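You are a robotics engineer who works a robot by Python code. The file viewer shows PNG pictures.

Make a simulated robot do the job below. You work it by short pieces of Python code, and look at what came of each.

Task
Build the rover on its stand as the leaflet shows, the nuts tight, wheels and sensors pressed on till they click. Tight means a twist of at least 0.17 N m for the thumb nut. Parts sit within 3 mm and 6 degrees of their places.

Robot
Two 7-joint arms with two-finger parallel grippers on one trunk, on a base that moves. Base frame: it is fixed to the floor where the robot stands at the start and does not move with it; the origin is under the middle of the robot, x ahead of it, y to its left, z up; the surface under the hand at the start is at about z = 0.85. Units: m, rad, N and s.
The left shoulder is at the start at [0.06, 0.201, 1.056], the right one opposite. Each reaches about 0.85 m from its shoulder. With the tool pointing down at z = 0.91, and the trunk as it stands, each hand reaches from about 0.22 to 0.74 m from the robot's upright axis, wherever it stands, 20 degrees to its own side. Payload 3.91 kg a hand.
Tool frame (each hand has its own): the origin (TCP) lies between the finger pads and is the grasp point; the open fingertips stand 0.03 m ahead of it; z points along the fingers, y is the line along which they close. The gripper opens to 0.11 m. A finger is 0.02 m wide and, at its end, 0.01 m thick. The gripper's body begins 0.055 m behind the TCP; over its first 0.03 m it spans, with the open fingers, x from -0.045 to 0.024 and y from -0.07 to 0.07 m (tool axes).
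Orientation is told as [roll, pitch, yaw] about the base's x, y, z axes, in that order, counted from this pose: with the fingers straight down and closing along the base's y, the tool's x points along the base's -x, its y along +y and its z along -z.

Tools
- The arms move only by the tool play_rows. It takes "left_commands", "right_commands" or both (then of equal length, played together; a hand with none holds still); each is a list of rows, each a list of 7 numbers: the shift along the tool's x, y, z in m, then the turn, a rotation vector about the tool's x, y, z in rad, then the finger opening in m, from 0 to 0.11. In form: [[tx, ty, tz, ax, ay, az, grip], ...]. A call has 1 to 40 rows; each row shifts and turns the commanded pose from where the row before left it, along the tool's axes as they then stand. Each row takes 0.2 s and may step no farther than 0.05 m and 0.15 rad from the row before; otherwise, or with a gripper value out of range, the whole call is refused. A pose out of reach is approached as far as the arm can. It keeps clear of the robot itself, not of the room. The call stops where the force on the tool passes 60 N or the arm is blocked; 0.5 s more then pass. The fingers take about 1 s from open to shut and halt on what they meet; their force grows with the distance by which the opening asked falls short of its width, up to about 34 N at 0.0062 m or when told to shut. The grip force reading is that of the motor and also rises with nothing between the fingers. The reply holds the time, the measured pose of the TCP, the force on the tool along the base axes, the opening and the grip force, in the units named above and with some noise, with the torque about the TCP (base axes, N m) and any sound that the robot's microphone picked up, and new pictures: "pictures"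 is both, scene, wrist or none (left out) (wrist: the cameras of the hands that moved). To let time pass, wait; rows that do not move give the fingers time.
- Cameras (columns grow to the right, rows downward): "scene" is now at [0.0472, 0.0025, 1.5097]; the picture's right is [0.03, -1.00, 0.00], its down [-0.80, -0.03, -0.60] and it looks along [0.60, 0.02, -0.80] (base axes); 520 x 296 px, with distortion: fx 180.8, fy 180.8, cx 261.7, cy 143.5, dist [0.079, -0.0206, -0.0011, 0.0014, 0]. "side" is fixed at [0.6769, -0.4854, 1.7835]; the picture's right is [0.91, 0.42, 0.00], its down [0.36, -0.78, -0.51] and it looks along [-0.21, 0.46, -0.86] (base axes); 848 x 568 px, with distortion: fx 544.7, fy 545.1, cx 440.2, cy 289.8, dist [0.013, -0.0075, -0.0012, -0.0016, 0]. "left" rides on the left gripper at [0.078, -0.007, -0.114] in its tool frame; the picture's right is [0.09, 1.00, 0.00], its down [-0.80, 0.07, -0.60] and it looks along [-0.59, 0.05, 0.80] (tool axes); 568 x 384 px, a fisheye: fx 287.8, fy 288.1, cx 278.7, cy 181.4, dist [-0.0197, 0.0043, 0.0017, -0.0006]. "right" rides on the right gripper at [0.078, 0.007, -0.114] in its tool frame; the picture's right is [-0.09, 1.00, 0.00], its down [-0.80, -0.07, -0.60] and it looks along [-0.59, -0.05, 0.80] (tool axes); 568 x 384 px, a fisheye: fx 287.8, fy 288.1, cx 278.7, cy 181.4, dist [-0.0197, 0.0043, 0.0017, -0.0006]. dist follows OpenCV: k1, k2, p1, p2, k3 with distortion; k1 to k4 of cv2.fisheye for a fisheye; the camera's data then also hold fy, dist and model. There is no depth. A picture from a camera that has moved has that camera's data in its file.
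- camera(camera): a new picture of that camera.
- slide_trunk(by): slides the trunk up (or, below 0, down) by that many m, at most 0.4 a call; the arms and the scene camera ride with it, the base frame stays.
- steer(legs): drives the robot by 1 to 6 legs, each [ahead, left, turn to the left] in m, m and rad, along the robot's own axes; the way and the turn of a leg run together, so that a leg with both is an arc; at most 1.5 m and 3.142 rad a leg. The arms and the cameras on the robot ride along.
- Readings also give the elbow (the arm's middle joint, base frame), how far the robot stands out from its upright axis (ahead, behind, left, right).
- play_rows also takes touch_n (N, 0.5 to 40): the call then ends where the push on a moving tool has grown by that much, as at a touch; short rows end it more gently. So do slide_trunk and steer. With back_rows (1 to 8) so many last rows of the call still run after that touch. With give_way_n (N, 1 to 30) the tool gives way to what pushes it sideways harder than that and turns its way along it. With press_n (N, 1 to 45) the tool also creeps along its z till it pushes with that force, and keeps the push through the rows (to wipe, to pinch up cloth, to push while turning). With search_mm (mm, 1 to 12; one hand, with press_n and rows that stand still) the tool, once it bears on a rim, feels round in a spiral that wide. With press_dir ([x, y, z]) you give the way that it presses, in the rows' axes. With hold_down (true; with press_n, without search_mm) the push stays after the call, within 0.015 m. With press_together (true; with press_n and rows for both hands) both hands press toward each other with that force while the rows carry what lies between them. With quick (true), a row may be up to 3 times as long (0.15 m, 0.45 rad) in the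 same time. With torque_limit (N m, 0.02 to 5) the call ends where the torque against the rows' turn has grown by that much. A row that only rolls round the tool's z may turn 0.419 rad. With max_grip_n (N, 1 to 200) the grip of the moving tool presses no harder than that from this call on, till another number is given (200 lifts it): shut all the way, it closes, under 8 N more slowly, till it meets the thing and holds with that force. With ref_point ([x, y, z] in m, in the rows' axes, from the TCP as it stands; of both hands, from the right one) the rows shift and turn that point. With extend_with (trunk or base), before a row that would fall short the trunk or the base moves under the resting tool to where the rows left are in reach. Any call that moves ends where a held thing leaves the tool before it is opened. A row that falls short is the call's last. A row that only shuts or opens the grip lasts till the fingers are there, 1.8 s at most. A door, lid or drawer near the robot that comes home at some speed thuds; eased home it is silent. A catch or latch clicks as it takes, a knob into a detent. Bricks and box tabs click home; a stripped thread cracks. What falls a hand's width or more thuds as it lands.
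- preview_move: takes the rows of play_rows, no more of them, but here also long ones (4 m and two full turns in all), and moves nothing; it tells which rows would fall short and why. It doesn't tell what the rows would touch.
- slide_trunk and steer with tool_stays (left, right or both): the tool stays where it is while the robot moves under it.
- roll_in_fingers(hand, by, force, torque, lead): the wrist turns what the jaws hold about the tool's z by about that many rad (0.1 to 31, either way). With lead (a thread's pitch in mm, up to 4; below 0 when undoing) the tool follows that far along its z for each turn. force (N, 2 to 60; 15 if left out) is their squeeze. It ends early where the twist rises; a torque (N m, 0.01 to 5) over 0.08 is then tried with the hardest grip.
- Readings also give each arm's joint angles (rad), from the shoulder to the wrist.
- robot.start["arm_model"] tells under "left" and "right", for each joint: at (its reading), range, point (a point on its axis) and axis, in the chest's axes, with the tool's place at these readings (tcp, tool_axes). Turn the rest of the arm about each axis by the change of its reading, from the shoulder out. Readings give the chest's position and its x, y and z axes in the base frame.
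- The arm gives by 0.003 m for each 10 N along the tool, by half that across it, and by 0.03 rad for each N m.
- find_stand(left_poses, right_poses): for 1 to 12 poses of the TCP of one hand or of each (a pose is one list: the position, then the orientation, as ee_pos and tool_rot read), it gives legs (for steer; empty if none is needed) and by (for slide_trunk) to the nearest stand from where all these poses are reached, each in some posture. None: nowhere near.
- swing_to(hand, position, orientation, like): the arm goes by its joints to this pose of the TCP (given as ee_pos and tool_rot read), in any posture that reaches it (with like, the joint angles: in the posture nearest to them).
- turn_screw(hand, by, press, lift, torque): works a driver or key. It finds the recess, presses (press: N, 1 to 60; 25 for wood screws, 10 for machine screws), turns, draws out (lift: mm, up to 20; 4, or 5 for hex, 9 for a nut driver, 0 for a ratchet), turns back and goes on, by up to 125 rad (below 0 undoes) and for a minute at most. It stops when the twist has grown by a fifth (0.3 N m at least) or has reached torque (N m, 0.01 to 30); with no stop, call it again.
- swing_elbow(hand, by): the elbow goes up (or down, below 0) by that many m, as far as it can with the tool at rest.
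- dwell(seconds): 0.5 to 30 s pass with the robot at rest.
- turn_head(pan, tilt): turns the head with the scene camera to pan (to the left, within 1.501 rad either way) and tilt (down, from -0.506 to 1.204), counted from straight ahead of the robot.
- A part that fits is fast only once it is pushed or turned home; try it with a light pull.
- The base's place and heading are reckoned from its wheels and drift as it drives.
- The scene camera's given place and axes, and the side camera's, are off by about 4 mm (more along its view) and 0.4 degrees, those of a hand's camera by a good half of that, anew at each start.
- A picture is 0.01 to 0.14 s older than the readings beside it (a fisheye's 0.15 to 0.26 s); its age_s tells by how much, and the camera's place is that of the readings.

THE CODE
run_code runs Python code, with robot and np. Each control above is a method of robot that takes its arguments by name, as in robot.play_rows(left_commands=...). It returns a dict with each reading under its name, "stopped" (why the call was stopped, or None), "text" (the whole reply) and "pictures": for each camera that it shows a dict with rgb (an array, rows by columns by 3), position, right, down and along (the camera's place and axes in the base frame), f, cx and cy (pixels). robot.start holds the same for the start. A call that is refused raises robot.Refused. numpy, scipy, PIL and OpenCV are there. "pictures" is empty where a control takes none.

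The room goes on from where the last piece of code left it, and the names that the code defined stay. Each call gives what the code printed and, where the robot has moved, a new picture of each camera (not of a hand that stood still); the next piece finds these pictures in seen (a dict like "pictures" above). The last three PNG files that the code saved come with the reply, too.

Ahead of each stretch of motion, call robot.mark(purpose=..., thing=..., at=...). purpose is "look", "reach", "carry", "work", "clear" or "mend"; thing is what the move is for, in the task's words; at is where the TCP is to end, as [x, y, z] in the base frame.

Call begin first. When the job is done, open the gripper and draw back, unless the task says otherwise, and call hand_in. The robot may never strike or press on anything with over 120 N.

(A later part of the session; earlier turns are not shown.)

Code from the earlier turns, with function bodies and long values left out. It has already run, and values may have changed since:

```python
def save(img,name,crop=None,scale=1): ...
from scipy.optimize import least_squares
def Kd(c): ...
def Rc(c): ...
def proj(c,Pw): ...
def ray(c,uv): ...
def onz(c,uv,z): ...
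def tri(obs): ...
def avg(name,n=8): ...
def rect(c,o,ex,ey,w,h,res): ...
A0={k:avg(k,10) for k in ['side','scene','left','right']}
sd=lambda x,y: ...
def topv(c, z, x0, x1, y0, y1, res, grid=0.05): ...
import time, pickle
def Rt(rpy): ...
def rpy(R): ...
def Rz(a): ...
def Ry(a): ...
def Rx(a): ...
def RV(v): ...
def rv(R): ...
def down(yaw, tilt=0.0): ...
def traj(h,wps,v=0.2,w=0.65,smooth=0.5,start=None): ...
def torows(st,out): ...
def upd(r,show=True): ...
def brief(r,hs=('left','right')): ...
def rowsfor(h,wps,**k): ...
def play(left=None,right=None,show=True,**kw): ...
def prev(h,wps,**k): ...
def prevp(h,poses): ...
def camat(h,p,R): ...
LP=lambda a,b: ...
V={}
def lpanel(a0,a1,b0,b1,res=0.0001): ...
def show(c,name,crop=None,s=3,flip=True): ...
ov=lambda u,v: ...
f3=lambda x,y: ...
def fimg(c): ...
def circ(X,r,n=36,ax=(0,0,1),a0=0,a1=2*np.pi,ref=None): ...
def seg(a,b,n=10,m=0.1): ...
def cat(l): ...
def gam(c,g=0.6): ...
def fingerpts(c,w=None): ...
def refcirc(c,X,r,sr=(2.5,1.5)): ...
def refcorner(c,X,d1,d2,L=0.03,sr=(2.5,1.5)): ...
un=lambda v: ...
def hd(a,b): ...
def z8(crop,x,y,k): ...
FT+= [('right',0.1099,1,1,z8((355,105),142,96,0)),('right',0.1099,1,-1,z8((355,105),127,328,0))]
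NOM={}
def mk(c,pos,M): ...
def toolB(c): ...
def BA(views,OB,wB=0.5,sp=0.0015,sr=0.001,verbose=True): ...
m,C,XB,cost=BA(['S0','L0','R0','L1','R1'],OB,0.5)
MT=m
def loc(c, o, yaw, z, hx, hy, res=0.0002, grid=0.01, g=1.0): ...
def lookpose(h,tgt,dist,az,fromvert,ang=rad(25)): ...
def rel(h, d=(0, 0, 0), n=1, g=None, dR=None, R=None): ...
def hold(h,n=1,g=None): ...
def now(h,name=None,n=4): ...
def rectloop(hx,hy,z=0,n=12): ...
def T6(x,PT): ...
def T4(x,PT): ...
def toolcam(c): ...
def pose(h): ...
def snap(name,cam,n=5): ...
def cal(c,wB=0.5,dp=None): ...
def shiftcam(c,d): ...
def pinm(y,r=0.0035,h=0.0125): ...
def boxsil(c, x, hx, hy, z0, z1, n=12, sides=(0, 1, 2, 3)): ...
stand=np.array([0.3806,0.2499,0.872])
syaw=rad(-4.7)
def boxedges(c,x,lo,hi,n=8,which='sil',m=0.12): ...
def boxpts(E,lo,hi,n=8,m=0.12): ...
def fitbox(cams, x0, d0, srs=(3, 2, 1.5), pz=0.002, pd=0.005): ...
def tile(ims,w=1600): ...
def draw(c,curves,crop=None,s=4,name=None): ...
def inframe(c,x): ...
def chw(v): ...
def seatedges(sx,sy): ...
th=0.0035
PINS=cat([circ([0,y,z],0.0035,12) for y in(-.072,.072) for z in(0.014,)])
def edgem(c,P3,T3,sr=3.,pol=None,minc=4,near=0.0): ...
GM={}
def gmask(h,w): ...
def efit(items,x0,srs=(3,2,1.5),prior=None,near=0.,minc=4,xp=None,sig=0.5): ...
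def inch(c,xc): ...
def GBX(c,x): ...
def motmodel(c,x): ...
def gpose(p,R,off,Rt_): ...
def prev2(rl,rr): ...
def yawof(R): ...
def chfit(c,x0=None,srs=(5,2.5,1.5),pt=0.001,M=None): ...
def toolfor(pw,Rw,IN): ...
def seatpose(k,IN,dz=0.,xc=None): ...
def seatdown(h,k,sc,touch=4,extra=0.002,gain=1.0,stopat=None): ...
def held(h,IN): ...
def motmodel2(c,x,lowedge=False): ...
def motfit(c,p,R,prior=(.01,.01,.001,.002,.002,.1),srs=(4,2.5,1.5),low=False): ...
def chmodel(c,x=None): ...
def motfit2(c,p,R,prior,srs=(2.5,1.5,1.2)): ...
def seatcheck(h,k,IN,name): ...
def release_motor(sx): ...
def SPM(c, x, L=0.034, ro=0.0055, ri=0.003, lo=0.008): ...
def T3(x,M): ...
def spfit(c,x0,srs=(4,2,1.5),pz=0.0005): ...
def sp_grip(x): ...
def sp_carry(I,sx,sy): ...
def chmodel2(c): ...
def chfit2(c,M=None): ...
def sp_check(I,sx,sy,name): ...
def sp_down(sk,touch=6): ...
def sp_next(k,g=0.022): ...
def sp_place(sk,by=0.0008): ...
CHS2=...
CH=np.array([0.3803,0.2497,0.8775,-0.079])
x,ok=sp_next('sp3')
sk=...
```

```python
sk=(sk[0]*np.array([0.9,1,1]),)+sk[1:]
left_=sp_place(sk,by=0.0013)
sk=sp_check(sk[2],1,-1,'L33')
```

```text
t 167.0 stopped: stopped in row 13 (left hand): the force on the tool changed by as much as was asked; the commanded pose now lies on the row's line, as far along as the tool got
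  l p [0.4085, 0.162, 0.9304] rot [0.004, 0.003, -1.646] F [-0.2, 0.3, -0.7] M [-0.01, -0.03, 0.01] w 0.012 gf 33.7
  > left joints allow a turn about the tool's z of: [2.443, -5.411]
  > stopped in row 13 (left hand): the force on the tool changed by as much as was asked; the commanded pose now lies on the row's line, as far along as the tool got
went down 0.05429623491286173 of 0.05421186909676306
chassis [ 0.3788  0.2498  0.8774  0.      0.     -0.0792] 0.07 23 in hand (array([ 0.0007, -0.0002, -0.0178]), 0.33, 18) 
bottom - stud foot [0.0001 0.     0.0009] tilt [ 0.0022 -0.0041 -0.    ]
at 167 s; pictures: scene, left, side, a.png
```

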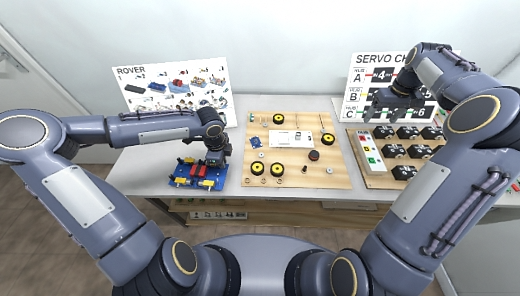

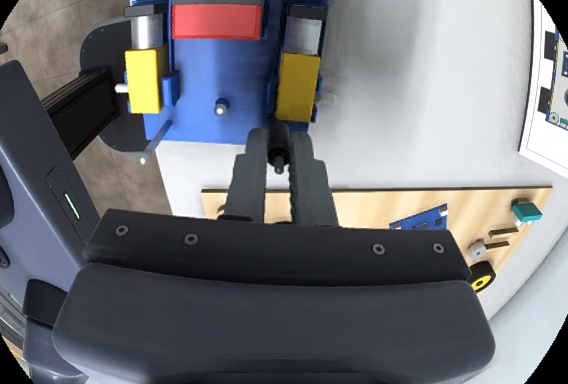

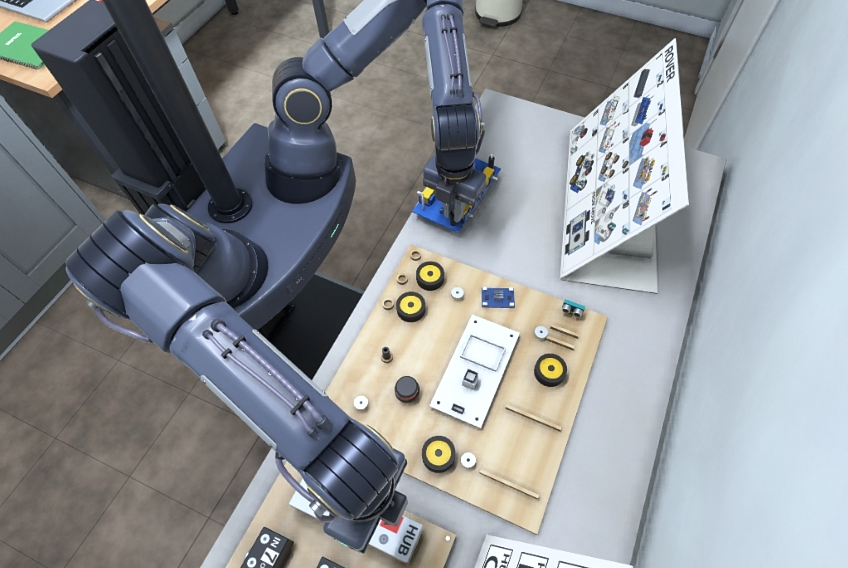

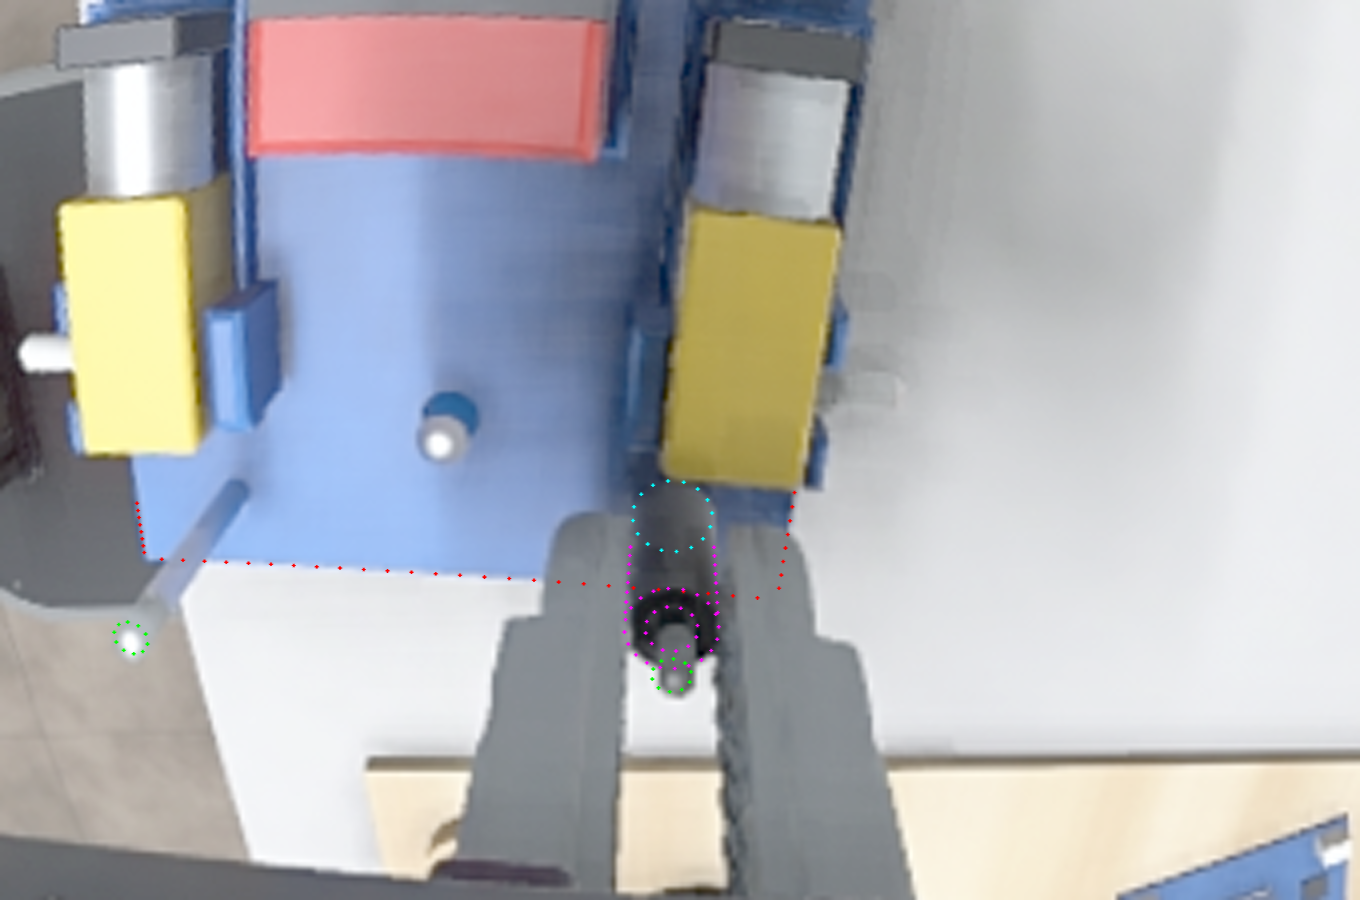

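```python
x,ok=sp_next('sp4')
if ok:
    I,r=sp_grip(x)
    if abs(r['left_width']-0.012)<0.002:
        r=sp_carry(I,-1,-1); sk=sp_check(I,-1,-1,'L34')
```

```text
t 171.7 stopped: None
  l p [0.4173, -0.1562, 0.9323] rot [0.002, -0.003, -1.654] F [-0.3, 0.6, 0.0] M [0.02, 0.01, 0.0] w 0.0219 gf 0.0
  > left joints allow a turn about the tool's z of: [2.793, -4.363]
sp4 [ 0.4179 -0.1553  0.8904] 0.27 42 hand [ 0.4176 -0.1563  0.9317]
at 172 s; pictures: scene, left, side, b.png
```

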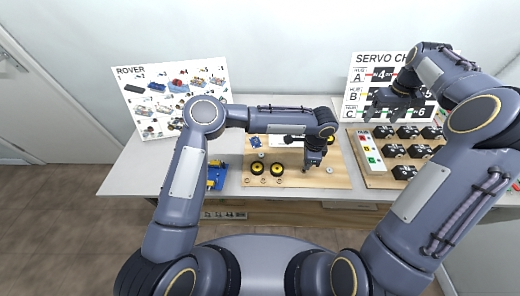

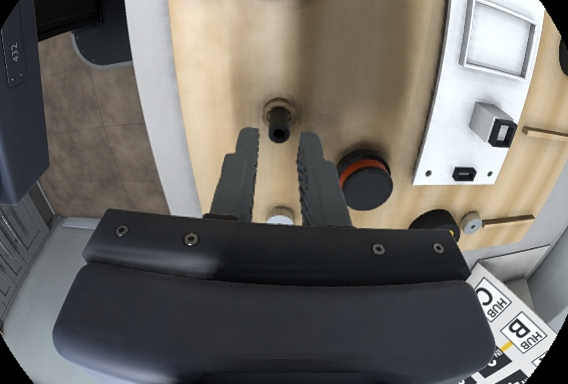

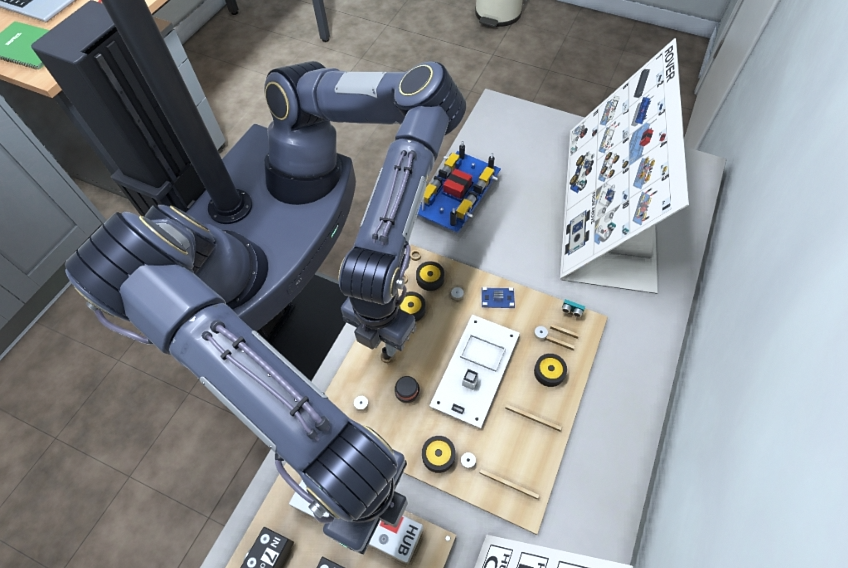

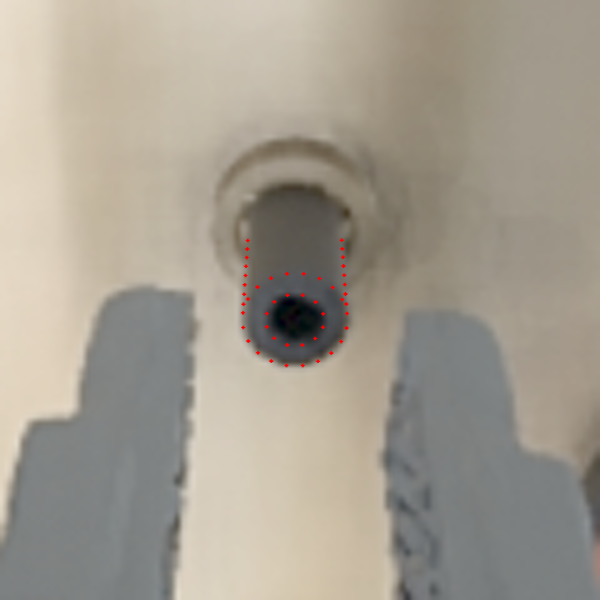

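```python
I,r=sp_grip(x)
if abs(r['left_width']-0.012)<0.002:
    r=sp_carry(I,-1,-1); sk=sp_check(I,-1,-1,'L34')
```

```text
t 173.6 stopped: None
  l p [0.4188, -0.1546, 0.9067] rot [-0.001, 0.0, -1.645] F [0.3, -0.7, 0.2] M [-0.01, -0.04, -0.03] w 0.0119 gf 34.0
  > left joints allow a turn about the tool's z of: [2.793, -4.363]
in hand (array([ 0.0016, -0.    , -0.0179]), 0.24, 21)
t 177.7 stopped: None
  l p [0.3403, 0.1662, 0.9854] rot [-0.001, -0.001, -1.645] F [0.3, -0.6, -0.2] M [-0.02, -0.03, 0.0] w 0.0119 gf 34.4
  > left joints allow a turn about the tool's z of: [2.618, -4.014]
chassis [ 0.3796  0.2481  0.8769  0.      0.     -0.0794] 0.1 37 in hand (array([ 0.0015,  0.0001, -0.0179]), 0.2, 24) 
bottom - stud foot [0.003  0.0002 0.0563] tilt [-0.0001  0.0011 -0.    ]
at 178 s; pictures: scene, left, side, a.png
```

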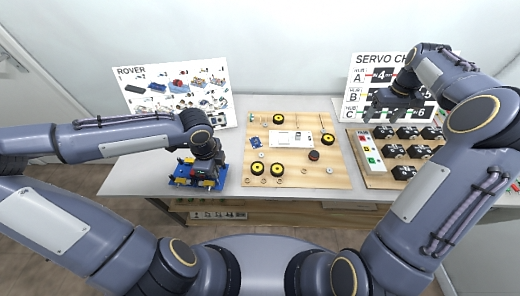

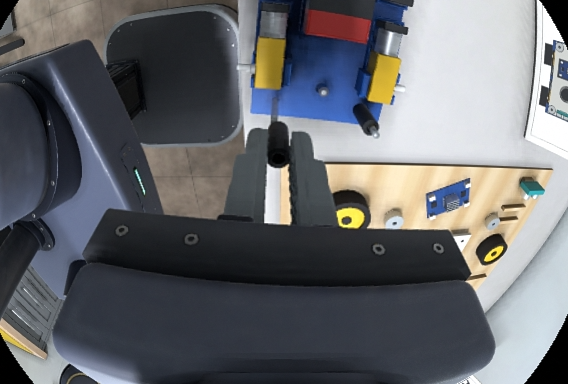

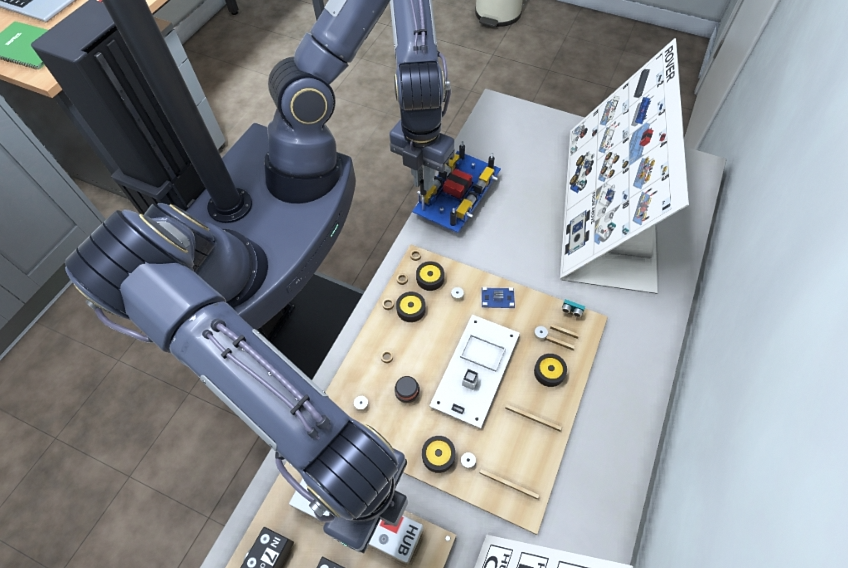

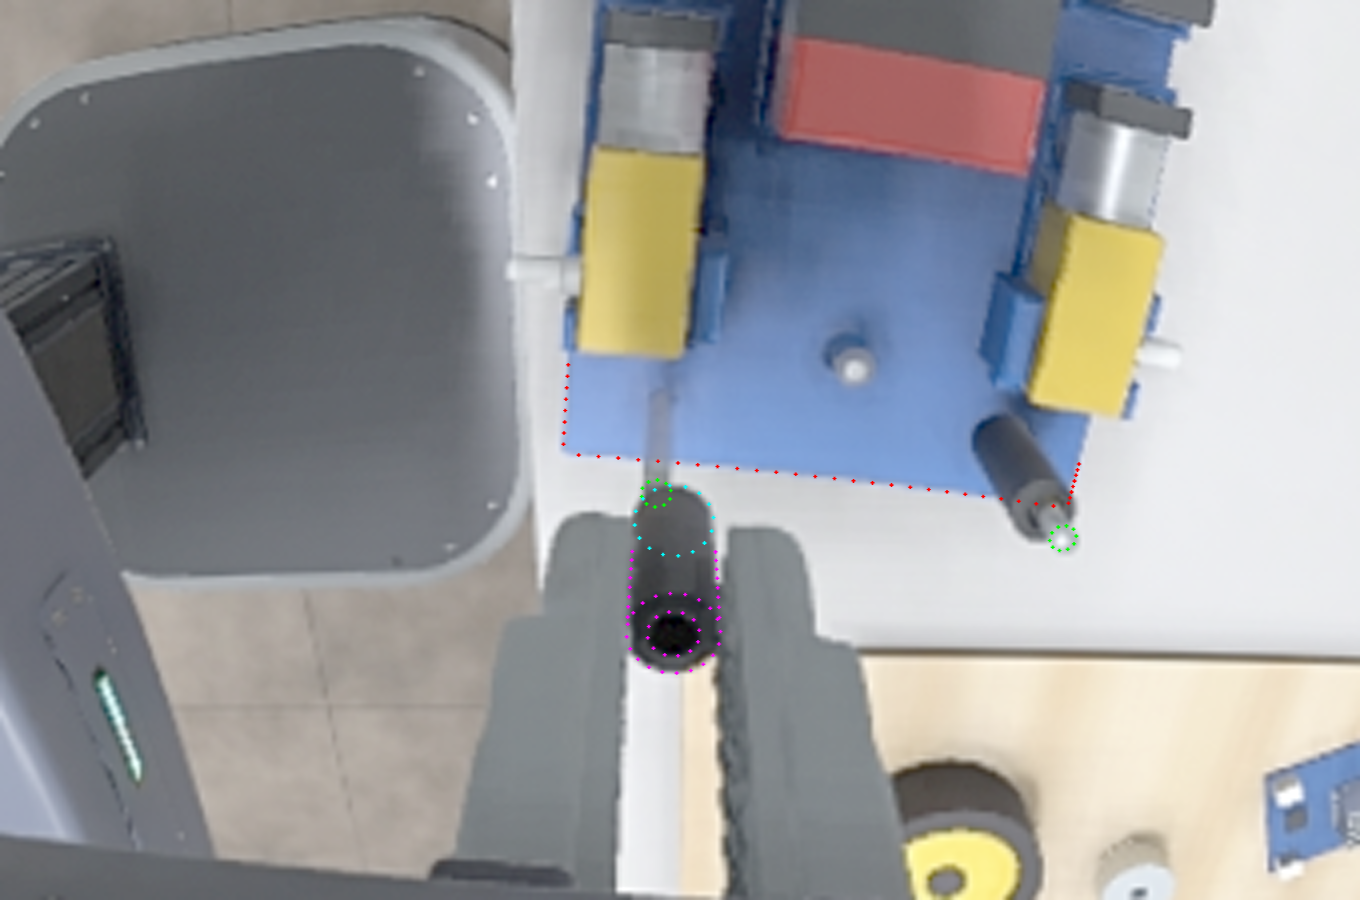

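```python
sk=(sk[0]*np.array([0.9,1,1]),)+sk[1:]
left_=sp_place(sk,by=0.0013)
sk=sp_check(sk[2],-1,-1,'L35')
```

```text
t 181.2 stopped: stopped in row 13 (left hand): the force on the tool changed by as much as was asked; the commanded pose now lies on the row's line, as far along as the tool got
  l p [0.3354, 0.1692, 0.9303] rot [0.003, -0.002, -1.646] F [3.4, -2.5, 1.5] M [-0.07, -0.08, 0.03] w 0.0119 gf 34.4
  > left joints allow a turn about the tool's z of: [2.618, -3.84]
  > stopped in row 13 (left hand): the force on the tool changed by as much as was asked; the commanded pose now lies on the row's line, as far along as the tool got
went down 0.05486616145092371 of 0.05625982694496389
chassis [ 0.3789  0.2502  0.8775 -0.     -0.     -0.0795] 0.13 17 in hand (array([ 0.0015, -0.0003, -0.0179]), 0.32, 18) 
bottom - stud foot [-0.0009  0.0003  0.0008] tilt [-0.0022 -0.002   0.    ]
at 181 s; pictures: scene, left, side, a.png
```

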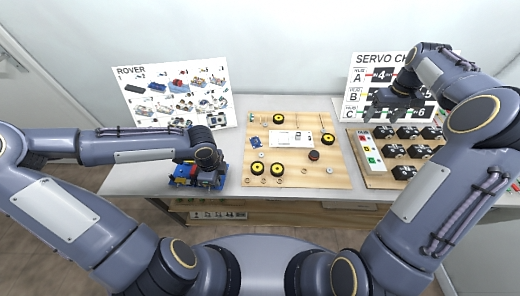

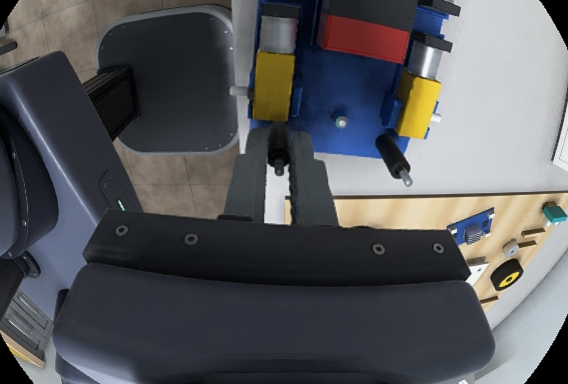

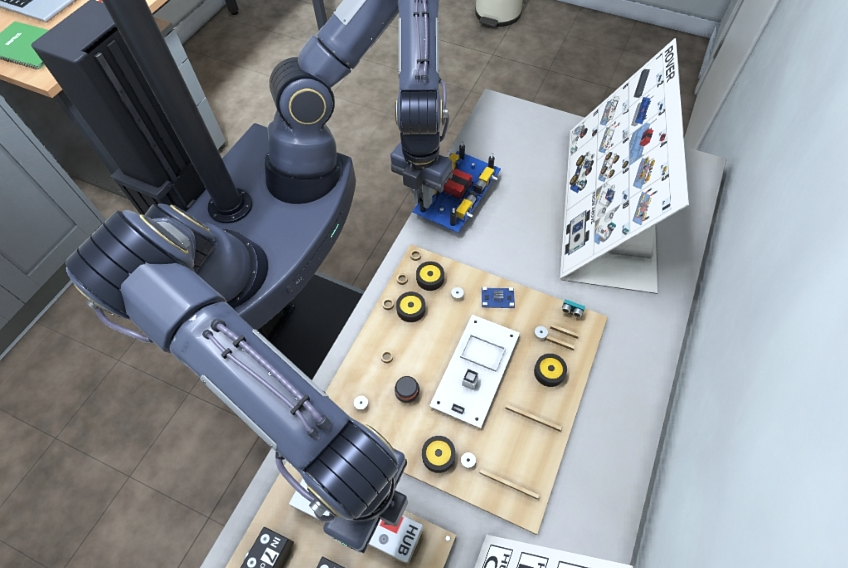

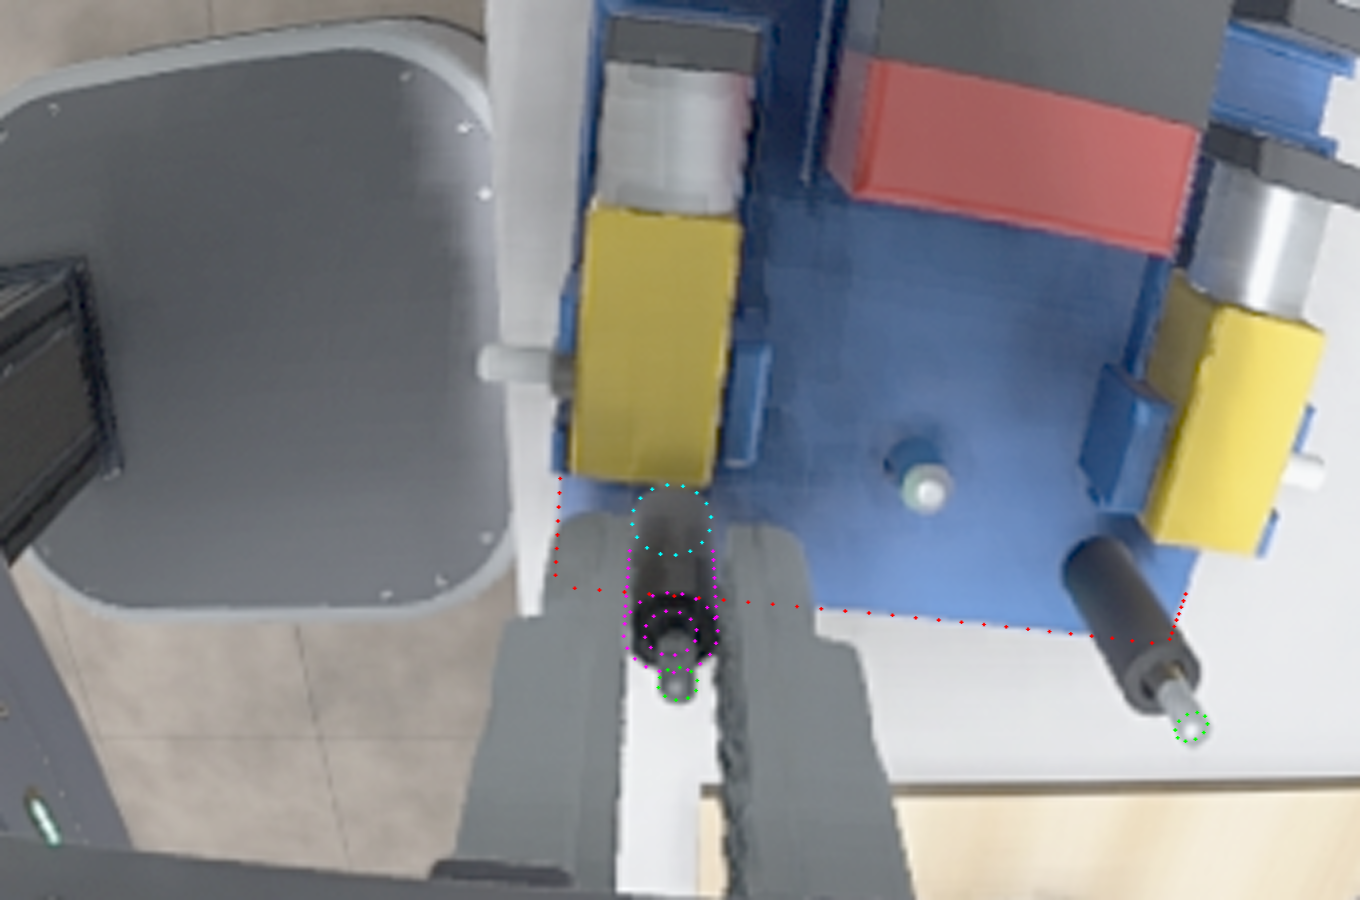

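```python
from scipy.sparse import lil_matrix
# collect edge measurements: (view, object, P(local), uv, normal)
MEAS=[]
def addm(n,obj,c,M,x,pol=None,sr=1.5):
    P,T=T6(x,M) if len(x)==6 else T3(x,M); uv,nn,ok,b=edgem(c,P,T,sr=sr,pol=pol,minc=8)
    r_=((proj(c,P)-uv)*nn).sum(1); ok&=np.abs(r_)<0.8
    if ok.sum()>5: MEAS.append((n,obj,M[0][ok],uv[ok],nn[ok]))
    return int(ok.sum())
def balls(c,x):
    l=[]
    for a_ in(-1,1):
        for b_ in(-1,1):
            p=np.array([a_*0.036,b_*0.086,0.046]); d=un(RV(x[3:]).T@(c['position']-x[:3])-p); l.append(circ(p,0.0025,8,ax=d))
    return cat(l)
for n in ['L9','L10','L11','L20','L21','L27','L28','L29','L30','L31','L32','L33','L34','L35']:
    c=cal(V[n]); xc,e,k,_=chfit2(c); M=chmodel2(c); addm(n,'ch',c,M,xc,'blue')
for n in ['L14','L15']:
    c=cal(V[n]); xc,e,k,_=chfit(c); addm(n,'ch',c,chmodel(c),xc,'blue')
def DKM(c,x,holes=True,n=20):
    return cat(boxsil(c,x,0.048,0.098,0,0,n)+([circ([a_*0.036,b_*0.086,0],0.0028,10) for a_ in(-1,1) for b_ in(-1,1)] if holes else []))
DK=np.array([0.5766,-0.1125,0.8686,0,0,0.0138]); 
HOL=cat([circ([a_*0.036,b_*0.086,0],0.0028,12) for a_ in(-1,1) for b_ in(-1,1)])
LV=['L0','L1','L7','L8','L22','L23','L26','Lsp_sp2','Lsp_sp3','Lsp_sp4','L32','L34','L12','L18']
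for n in LV:
    c=cal(V[n]); out=[]
    x,e,k=efit([(c,lambda x:T6(x,HOL))],DK,srs=(4,2,1.5),prior=[.002,.002,.001,.001,.001,.002],minc=10) if edgem(c,*T6(DK,HOL),sr=3,minc=10)[2].sum()>8 else (None,9,0)
    if e<0.3 and n not in('L12','L18','L32','L34'): out.append(('dk',addm(n,'dk',c,HOL,x)))
    for key,r_ in(('n1',0.0026),('n2',0.0026),('w1',0.0055),('w2',0.0055),('w4',0.0055)):
        M=circ([0,0,0],r_,16); X=XB[key]+[0,0.0015,0]
        if edgem(c,*T3(X,M),sr=3,minc=15)[2].sum()<14: continue
        x,e,k=efit([(c,lambda x:T3(x,M))],X,srs=(3,1.5),prior=[.002,.002,.0003],minc=15)
        if e<0.35 and k>=14: out.append((key,addm(n,key,c,M,x)))
    print(n,out)
views=sorted({m_[0] for m_ in MEAS}); objs=['n1','n2','w1','w2','w4']
chv=[n for n in views if any(m_[0]==n and m_[1]=='ch' for m_ in MEAS)]
base={n:(cal(V[n])['P'],cal(V[n])['R']) for n in views}
def unp(x):
    i=0;o={}
    for k,s in(('m',6),('ft',2),('ch',4),('dk',4),('sc',3),('pt',3*len(objs)),('v',6*len(views)),('cv',3*len(chv))): o[k]=x[i:i+s]; i+=s
    o['pt']=o['pt'].reshape(-1,3);o['v']=o['v'].reshape(-1,6);o['cv']=o['cv'].reshape(-1,3); return o
def resj(x,detail=False):
    o=unp(x); m_=o['m']; cams={}; out=[]; det={}
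    for j,n in enumerate(views):
        p,R=base[n]; p=p+o['v'][j,:3]; R=RV(o['v'][j,3:])@R; cams[n]=mk(V[n],p+R@(NOM['left'][0]+m_[:3]),R@RV(m_[3:])@NOM['left'][1])
    for n,ob,P,uv,nn in MEAS:
        if ob=='ch':
            d=o['cv'][chv.index(n)]; Q=P+np.c_[np.sign(P[:,0])*(abs(P[:,0])>0.0545)*o['sc'][0],np.sign(P[:,1])*(abs(P[:,1])>0.0995)*o['sc'][1],P[:,2]*0]; W=Q@Rz(o['ch'][3]+d[2]).T+o['ch'][:3]+[d[0],d[1],0]
        elif ob=='dk': W=P@Rz(o['dk'][3]).T+o['dk'][:3]
        else: W=P+o['pt'][objs.index(ob)]
        r_=((proj(cams[n],W)-uv)*nn).sum(1); out.append(r_/0.5); det[(n,ob)]=round(float(np.sqrt((r_**2).mean())),2)
    c=mk(A0['left'],NOM['left'][0]+m_[:3],RV(m_[3:])@NOM['left'][1]); f=[t for t in FT if t[0]=='left']
    out.append(((proj(c,np.array([[t[3]*o['ft'][0],t[2]*(t[1]/2+o['ft'][1]),0.03] for t in f]))-np.array([t[4] for t in f]))/0.4).ravel())
    out+=[m_[:3]/0.003,m_[3:]/0.008,(o['ft']-[0.0094,0.001])/0.0005,o['sc']/0.0003,(o['v'][:,:3]/0.0007).ravel(),(o['v'][:,3:]/0.001).ravel(),(o['cv']/[0.0004,0.0004,0.002]).ravel(),(o['pt']-np.array([XB[k] for k in objs])).ravel()/0.01]
    return det if detail else np.concatenate(out)
x0=np.r_[MT['left'],0.0094,0.001,CH,DK[:3],DK[5],0,0,0,np.concatenate([XB[k]+[0,0.0015,0] for k in objs]),np.zeros(6*len(views)+3*len(chv))]
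t0=time.time(); s=least_squares(resj,x0,x_scale=1e-3,max_nfev=6); o=unp(s.x); print(time.time()-t0,s.cost,len(s.fun))
cov=np.linalg.inv(s.jac.T@s.jac); print('mount',o['m'],'+-',np.sqrt(np.diag(cov)[:6]),'old',MT['left']); print(o['ft'],o['ch'],o['dk'],o['sc']); print(o['pt'])
for j,n in enumerate(views): print(n,(o['v'][j]*1000).round(1),end=' | ')
print(resj(s.x,True))
```

```text
L0 [('dk', 26), ('w1', 16), ('w2', 16)]
L1 [('dk', 14), ('w1', 12), ('w2', 11)]
L7 [('dk', 24), ('n1', 16), ('n2', 16), ('w4', 10)]
L8 [('dk', 23), ('n2', 16)]
L22 [('dk', 24)]
L23 []
L26 [('dk', 24), ('n1', 16)]
Lsp_sp2 [('dk', 24), ('n1', 16), ('n2', 16), ('w4', 10)]
Lsp_sp3 [('dk', 31), ('n1', 16)]
Lsp_sp4 [('dk', 24)]
L32 []
L34 []
L12 [('w4', 16)]
L18 [('w4', 16)]
7.936976194381714 116.19769058346714 1259
mount [ 0.0021 -0.0007  0.0017 -0.0052 -0.0051 -0.0037] +- [0.0003 0.0002 0.0004 0.0009 0.0013 0.0012] old [ 0.0019  0.0001  0.0012 -0.0004 -0.0029 -0.0028]
[0.0094 0.001 ] [ 0.3802  0.2495  0.8776 -0.0805] [ 0.5761 -0.1109  0.8688  0.0147] [-0.0001 -0.0001  0.    ]
[[ 0.4825  0.0184  0.8685]
 [ 0.6576  0.0061  0.8694]
 [ 0.4183  0.0312  0.8738]
 [ 0.4158 -0.0483  0.8728]
 [ 0.696  -0.057   0.8782]]
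L0 [-0.1  0.2 -0.2  0.1  0.1 -0.4] | L1 [-0.3 -0.1 -0.   0.1  0.1  0.1] | L10 [-0.6  0.1  0.7  0.1 -0.1 -0.1] | L11 [-0.2 -0.   0.2  0.  -0.   0. ] | L12 [ 0.3 -0.5  0.7 -0.3 -0.5 -0.2] | L14 [-0.6 -1.  -0.4 -0.8  0.1  0.7] | L15 [-0.8 -0.1 -0.6 -0.8  0.   1. ] | L18 [ 0.2  0.1  0.   0.1 -0.1  0.1] | L20 [-0.1 -0.4  0.6  0.   0.1 -0.1] | L21 [-0.4 -0.3  0.2  0.   0.  -0.2] | L22 [-0.7 -0.6 -0.1 -0.1  0.1 -0.3] | L26 [ 0.9 -0.4  0.6 -0.   0.1  0.3] | L27 [ 0.1  0.2  0.2  0.  -0.  -0.2] | L28 [ 0.   0.4 -0.   0.1 -0.1 -0.3] | L29 [ 0.1  0.3  0.4  0.  -0.4 -1.2] | L30 [ 0.2  0.8  0.1  0.2 -0.1 -0.1] | L31 [ 0.2 -0.6 -0.3 -0.   0.3  0.4] | L32 [ 0.2  0.9 -0.7  0.2 -0.1  0. ] | L33 [ 0.6 -0.4 -0.1 -0.  -0.1 -0. ] | L34 [ 0.2  1.   0.   0.2 -0.1  0. ] | L35 [ 0.8 -0.6 -0.2 -0.1 -0.  -0.1] | L7 [-0.1 -0.7 -0.2  0.   0.3 -0. ] | L8 [ 0.7  0.4  0.3  0.  -0.1  0.2] | L9 [ 0.4 -0.2 -0.1 -0.  -0.  -0.2] | Lsp_sp2 [-0.6  0.5  0.3 -0.1 -0.5  0.1] | Lsp_sp3 [-0.2  0.6 -0.8  0.4  0.4  0.3] | Lsp_sp4 [-0.2  0.4 -0.7  0.1  0.4  0.2] | {('L9', 'ch'): 0.14, ('L10', 'ch'): 0.13, ('L11', 'ch'): 0.11, ('L20', 'ch'): 0.12, ('L21', 'ch'): 0.11, ('L27', 'ch'): 0.15, ('L28', 'ch'): 0.18, ('L29', 'ch'): 0.29, ('L30', 'ch'): 0.19, ('L31', 'ch'): 0.31, ('L32', 'ch'): 0.15, ('L33', 'ch'): 0.17, ('L34', 'ch'): 0.13, ('L35', 'ch'): 0.2, ('L14', 'ch'): 0.33, ('L15', 'ch'): 0.35, ('L0', 'dk'): 0.18, ('L0', 'w1'): 0.2, ('L0', 'w2'): 0.27, ('L1', 'dk'): 0.16, ('L1', 'w1'): 0.36, ('L1', 'w2'): 0.29, ('L7', 'dk'): 0.25, ('L7', 'n1'): 0.12, ('L7', 'n2'): 0.11, ('L7', 'w4'): 0.24, ('L8', 'dk'): 0.3, ('L8', 'n2'): 0.11, ('L22', 'dk'): 0.17, ('L26', 'dk'): 0.14, ('L26', 'n1'): 0.12, ('Lsp_sp2', 'dk'): 0.11, ('Lsp_sp2', 'n1'): 0.15, ('Lsp_sp2', 'n2'): 0.08, ('Lsp_sp2', 'w4'): 0.24, ('Lsp_sp3', 'dk'): 0.16, ('Lsp_sp3',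 'n1'): 0.15, ('Lsp_sp4', 'dk'): 0.12, ('L12', 'w4'): 0.31, ('L18', 'w4'): 0.28}
at 181 s; pictures: none, as the robot has not moved
```

```python
MT['left']=o['m'].copy(); GM.clear()
CH=np.array([0.3800,0.2495,0.8776,-0.0800]); DK=np.array([0.5761,-0.1112,0.8688,0,0,0.0145])
for j,k in enumerate(objs[:2]): XB[k]=o['pt'][j].copy()
tw=np.array([0.5775,-0.1418,0.8985])
p,R=pose('left'); robot.mark(purpose='clear',thing='spacer',at=(p+[0,0,0.05]).tolist())
play(left=rel('left',(0.0006,-0.0004,0),1,g=0.022),show=False)
wl=[dict(p=p+[0.0006,-0.0004,0.03],v=0.08),dict(p=p+[0.015,-0.02,0.055],g=0.04),dict(p=[tw[0]-0.02,tw[1]+0.02,0.975],R=down(DK[5])),dict(p=[tw[0],tw[1],0.94],v=0.1)]
if 'short' not in prev('left',wl)['text']:
    robot.mark(purpose='reach',thing='deck',at=[tw[0],tw[1],0.911])
    r=play(left=rowsfor('left',wl,smooth=0.4))
    c1=cal(snap('L36','left')); upd(robot.dwell(seconds=0.5),False); cl=cal(snap('L37','left'))
    for c in(c1,cl):
        M=cat([seg([-0.048,-0.098,-0.003],[-0.048,0.098,-0.003],30,.03),seg([-0.048,0.098,0],[0.048,0.098,0],16),seg([-0.048,-0.098,0],[0.048,-0.098,0],16),seg([0.048,-0.098,0],[0.048,0.098,0],30,.03),HOL])
        xd,e,n=efit([(c,lambda x:T6(x,M))],DK,srs=(4,2,1.5),prior=[.005,.005,.003,.001,.001,.01]); print(xd,e,n,c['P'])
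    draw(gam(cl,1.3),[T6(xd,M)],(100,0,520,225),4,'a.png')
    df=inframe(cl,xd); save(loc(df,[0,-0.03],0,0.03,0.03,0.03,0.00008,grid=0.005),'b.png')
```

```text
left 21 every row is in reach
t 187.4 stopped: None
  l p [0.5774, -0.1435, 0.9403] rot [0.003, -0.001, 0.013] F [-0.8, 0.2, 0.4] M [0.01, 0.01, 0.0] w 0.0401 gf 0.2
  > left joints allow a turn about the tool's z of: [3.84, -2.269]
[ 0.577  -0.1109  0.8688  0.0001  0.0002  0.0154] 0.14 115 [ 0.5773 -0.1433  0.9403]
[ 0.5769 -0.1117  0.8687  0.0001  0.0001  0.016 ] 0.17 115 [ 0.5773 -0.1433  0.9404]
at 188 s; pictures: scene, left, side, a.png, b.png
```

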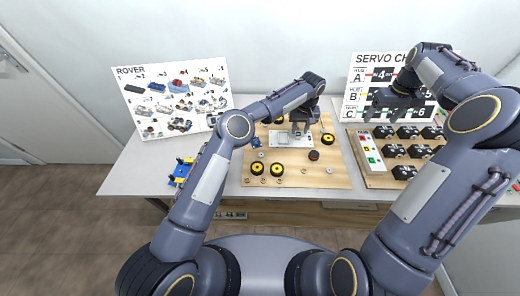

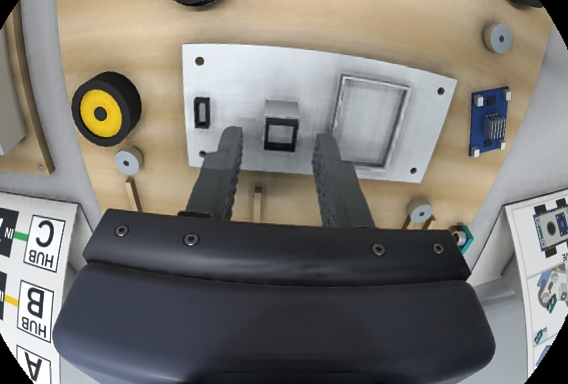

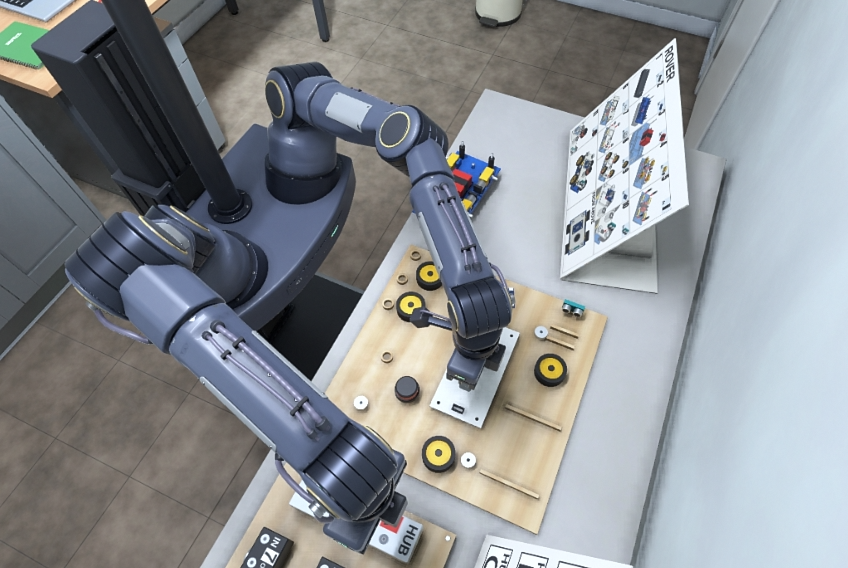

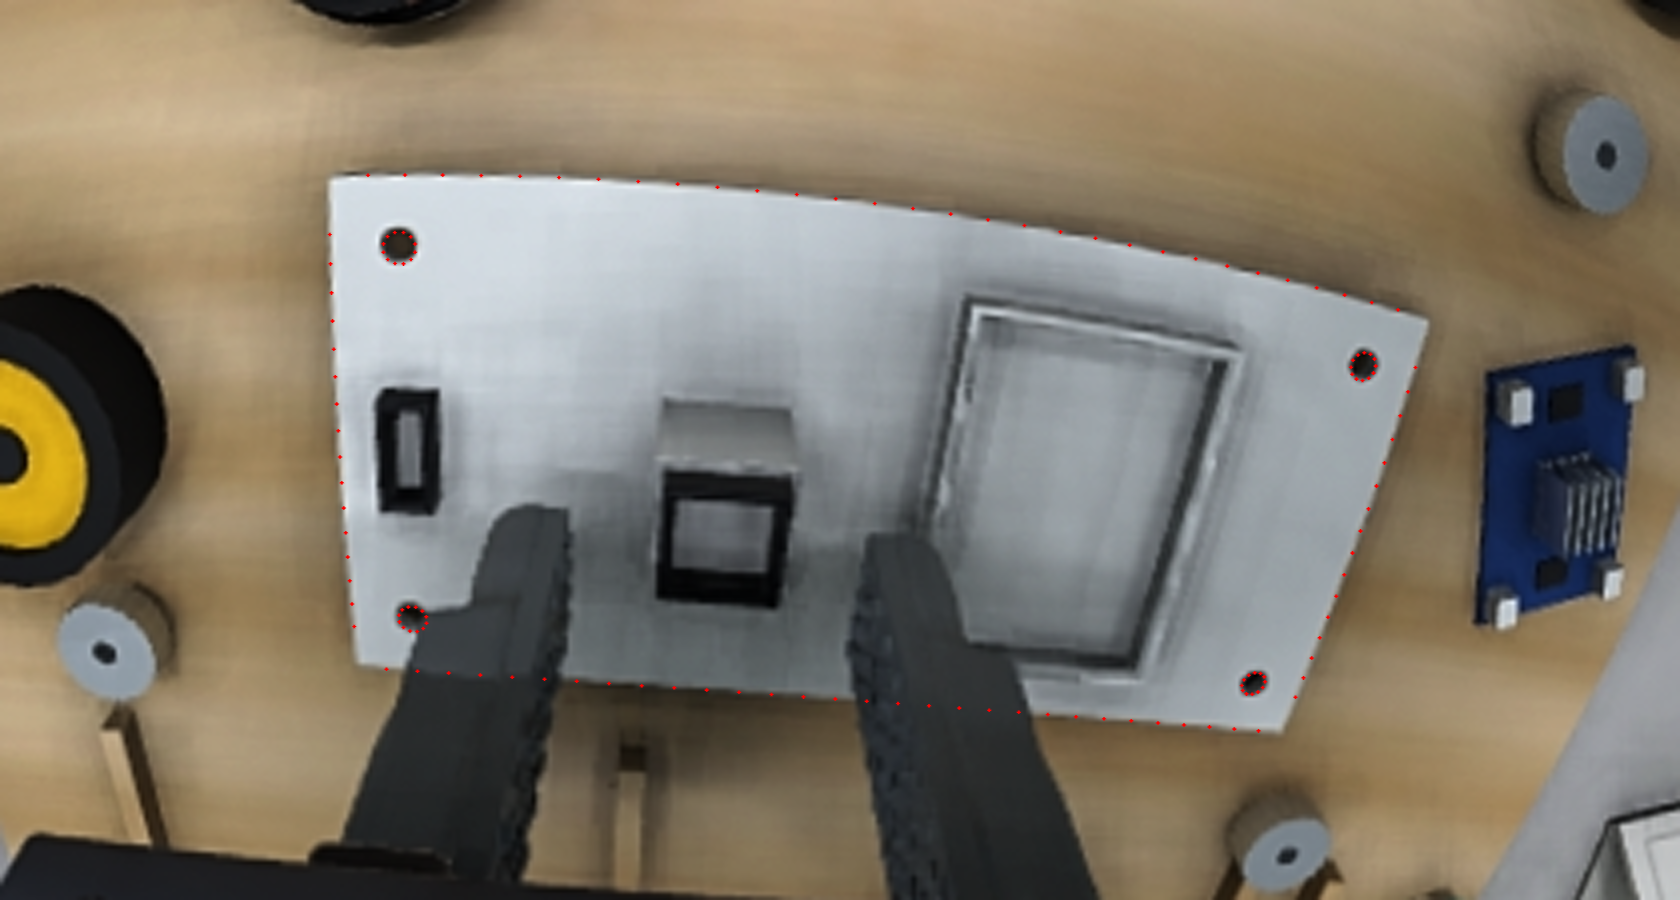

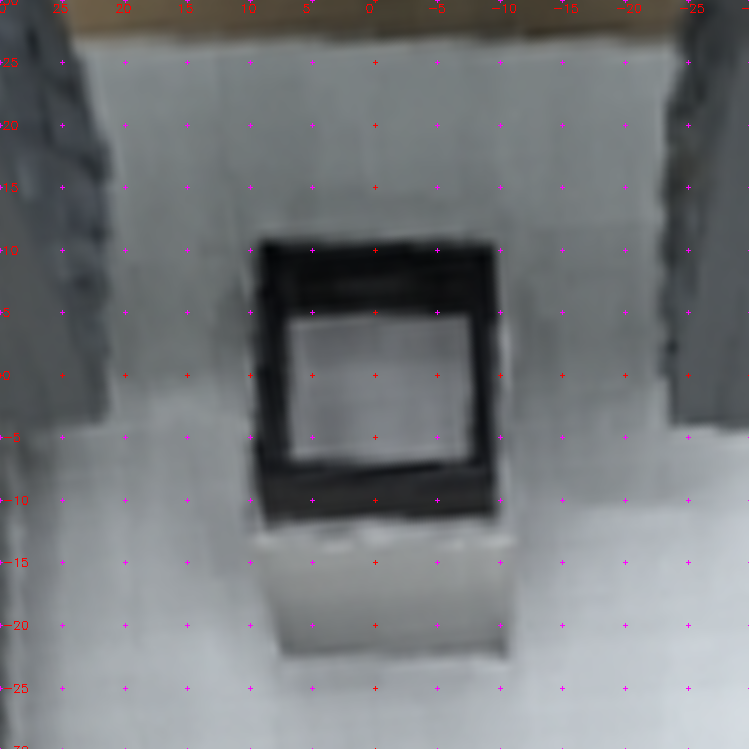

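```python
def settle(h,rows,n=2): return rows+[[0,0,0,0,0,0,rows[-1][6]]]*n
Rd=RV(xd[3:]); pl=xd[:3]+Rd@[0,-0.030,0.038]
r=play(left=rowsfor('left',[dict(p=pl+[0,0,0.02],R=down(xd[5]),v=0.06),dict(p=pl,v=0.06)],smooth=0.3)+hold('left',1,0.))
DKM=cat([seg([-0.048,-0.098,-0.003],[-0.048,0.098,-0.003],30,.03),seg([-0.048,0.098,0],[0.048,0.098,0],16),seg([-0.048,-0.098,0],[0.048,-0.098,0],16),seg([0.048,-0.098,0],[0.048,0.098,0],30,.03),HOL])
tl=toolcam(snap('L38','left')); xdi,e,n=efit([(tl,lambda x:T6(x,DKM))],[0,0.03,-0.038,0,0,0],srs=(4,2,1.5),prior=[.005,.005,.003,.005,.005,.01]); print(xdi,e,n)
draw(gam(tl,1.3),[T6(xdi,DKM)],(100,0,520,225),3,'b.png')
if abs(r['left_width']-0.021)<0.003 and e<0.3:
    pg,Rg=toolfor(chw([0,0,0.0485+0.003+0.005]),Rz(CH[3]),(xdi[:3],Rz(xdi[5]))); p,R=pose('left')
    wl=[dict(p=p+[0,0,0.03],v=0.07),dict(p=p+[-0.02,0.03,0.085]),dict(p=np.r_[pg[:2],0.995]+[0.012,-0.025,0],R=Rg),dict(p=pg+[0,0,0.012],v=0.08),dict(p=pg,v=0.05)]
    if 'short' not in prev('left',wl)['text']:
        robot.mark(purpose='carry',thing='deck',at=(pg-[0,0,0.02]).tolist())
        r=play(left=settle('left',rowsfor('left',wl)))
        c0=snap('L39','left',8); snap('S8','side'); c=cal(c0); tl=toolcam(c0)
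        xdi,e,n=efit([(tl,lambda x:T6(x,DKM))],xdi,srs=(3,2,1.5),prior=[.005,.005,.003,.01,.01,.01]); print('in hand',xdi,e,n)
        show(c0,'a.png',(100,0,520,225),4)
```

```text
t 189.9 stopped: None
  l p [0.5771, -0.1416, 0.9061] rot [0.003, 0.001, 0.013] F [-0.6, -0.6, 0.2] M [-0.02, 0.0, -0.02] w 0.0213 gf 33.9
  > left joints allow a turn about the tool's z of: [3.84, -2.269]
[-0.0002  0.0298 -0.0379  0.0019  0.0013  0.004 ] 0.22 128
left 19 every row is in reach
t 195.0 stopped: None
  l p [0.3765, 0.2201, 0.9692] rot [-0.002, -0.004, -0.08] F [-0.3, -0.3, -1.4] M [-0.02, 0.0, -0.01] w 0.0213 gf 33.8
  > left_mean force: [-0.09, -0.12, -1.26]
  > right_mean force: [-0.17, 0.21, -0.03]
  > left joints allow a turn about the tool's z of: [4.014, -2.618]
in hand [-0.0005  0.0298 -0.0377  0.001  -0.0015  0.0028] 0.19 125
at 195 s; pictures: scene, left, side, b.png, a.png
```

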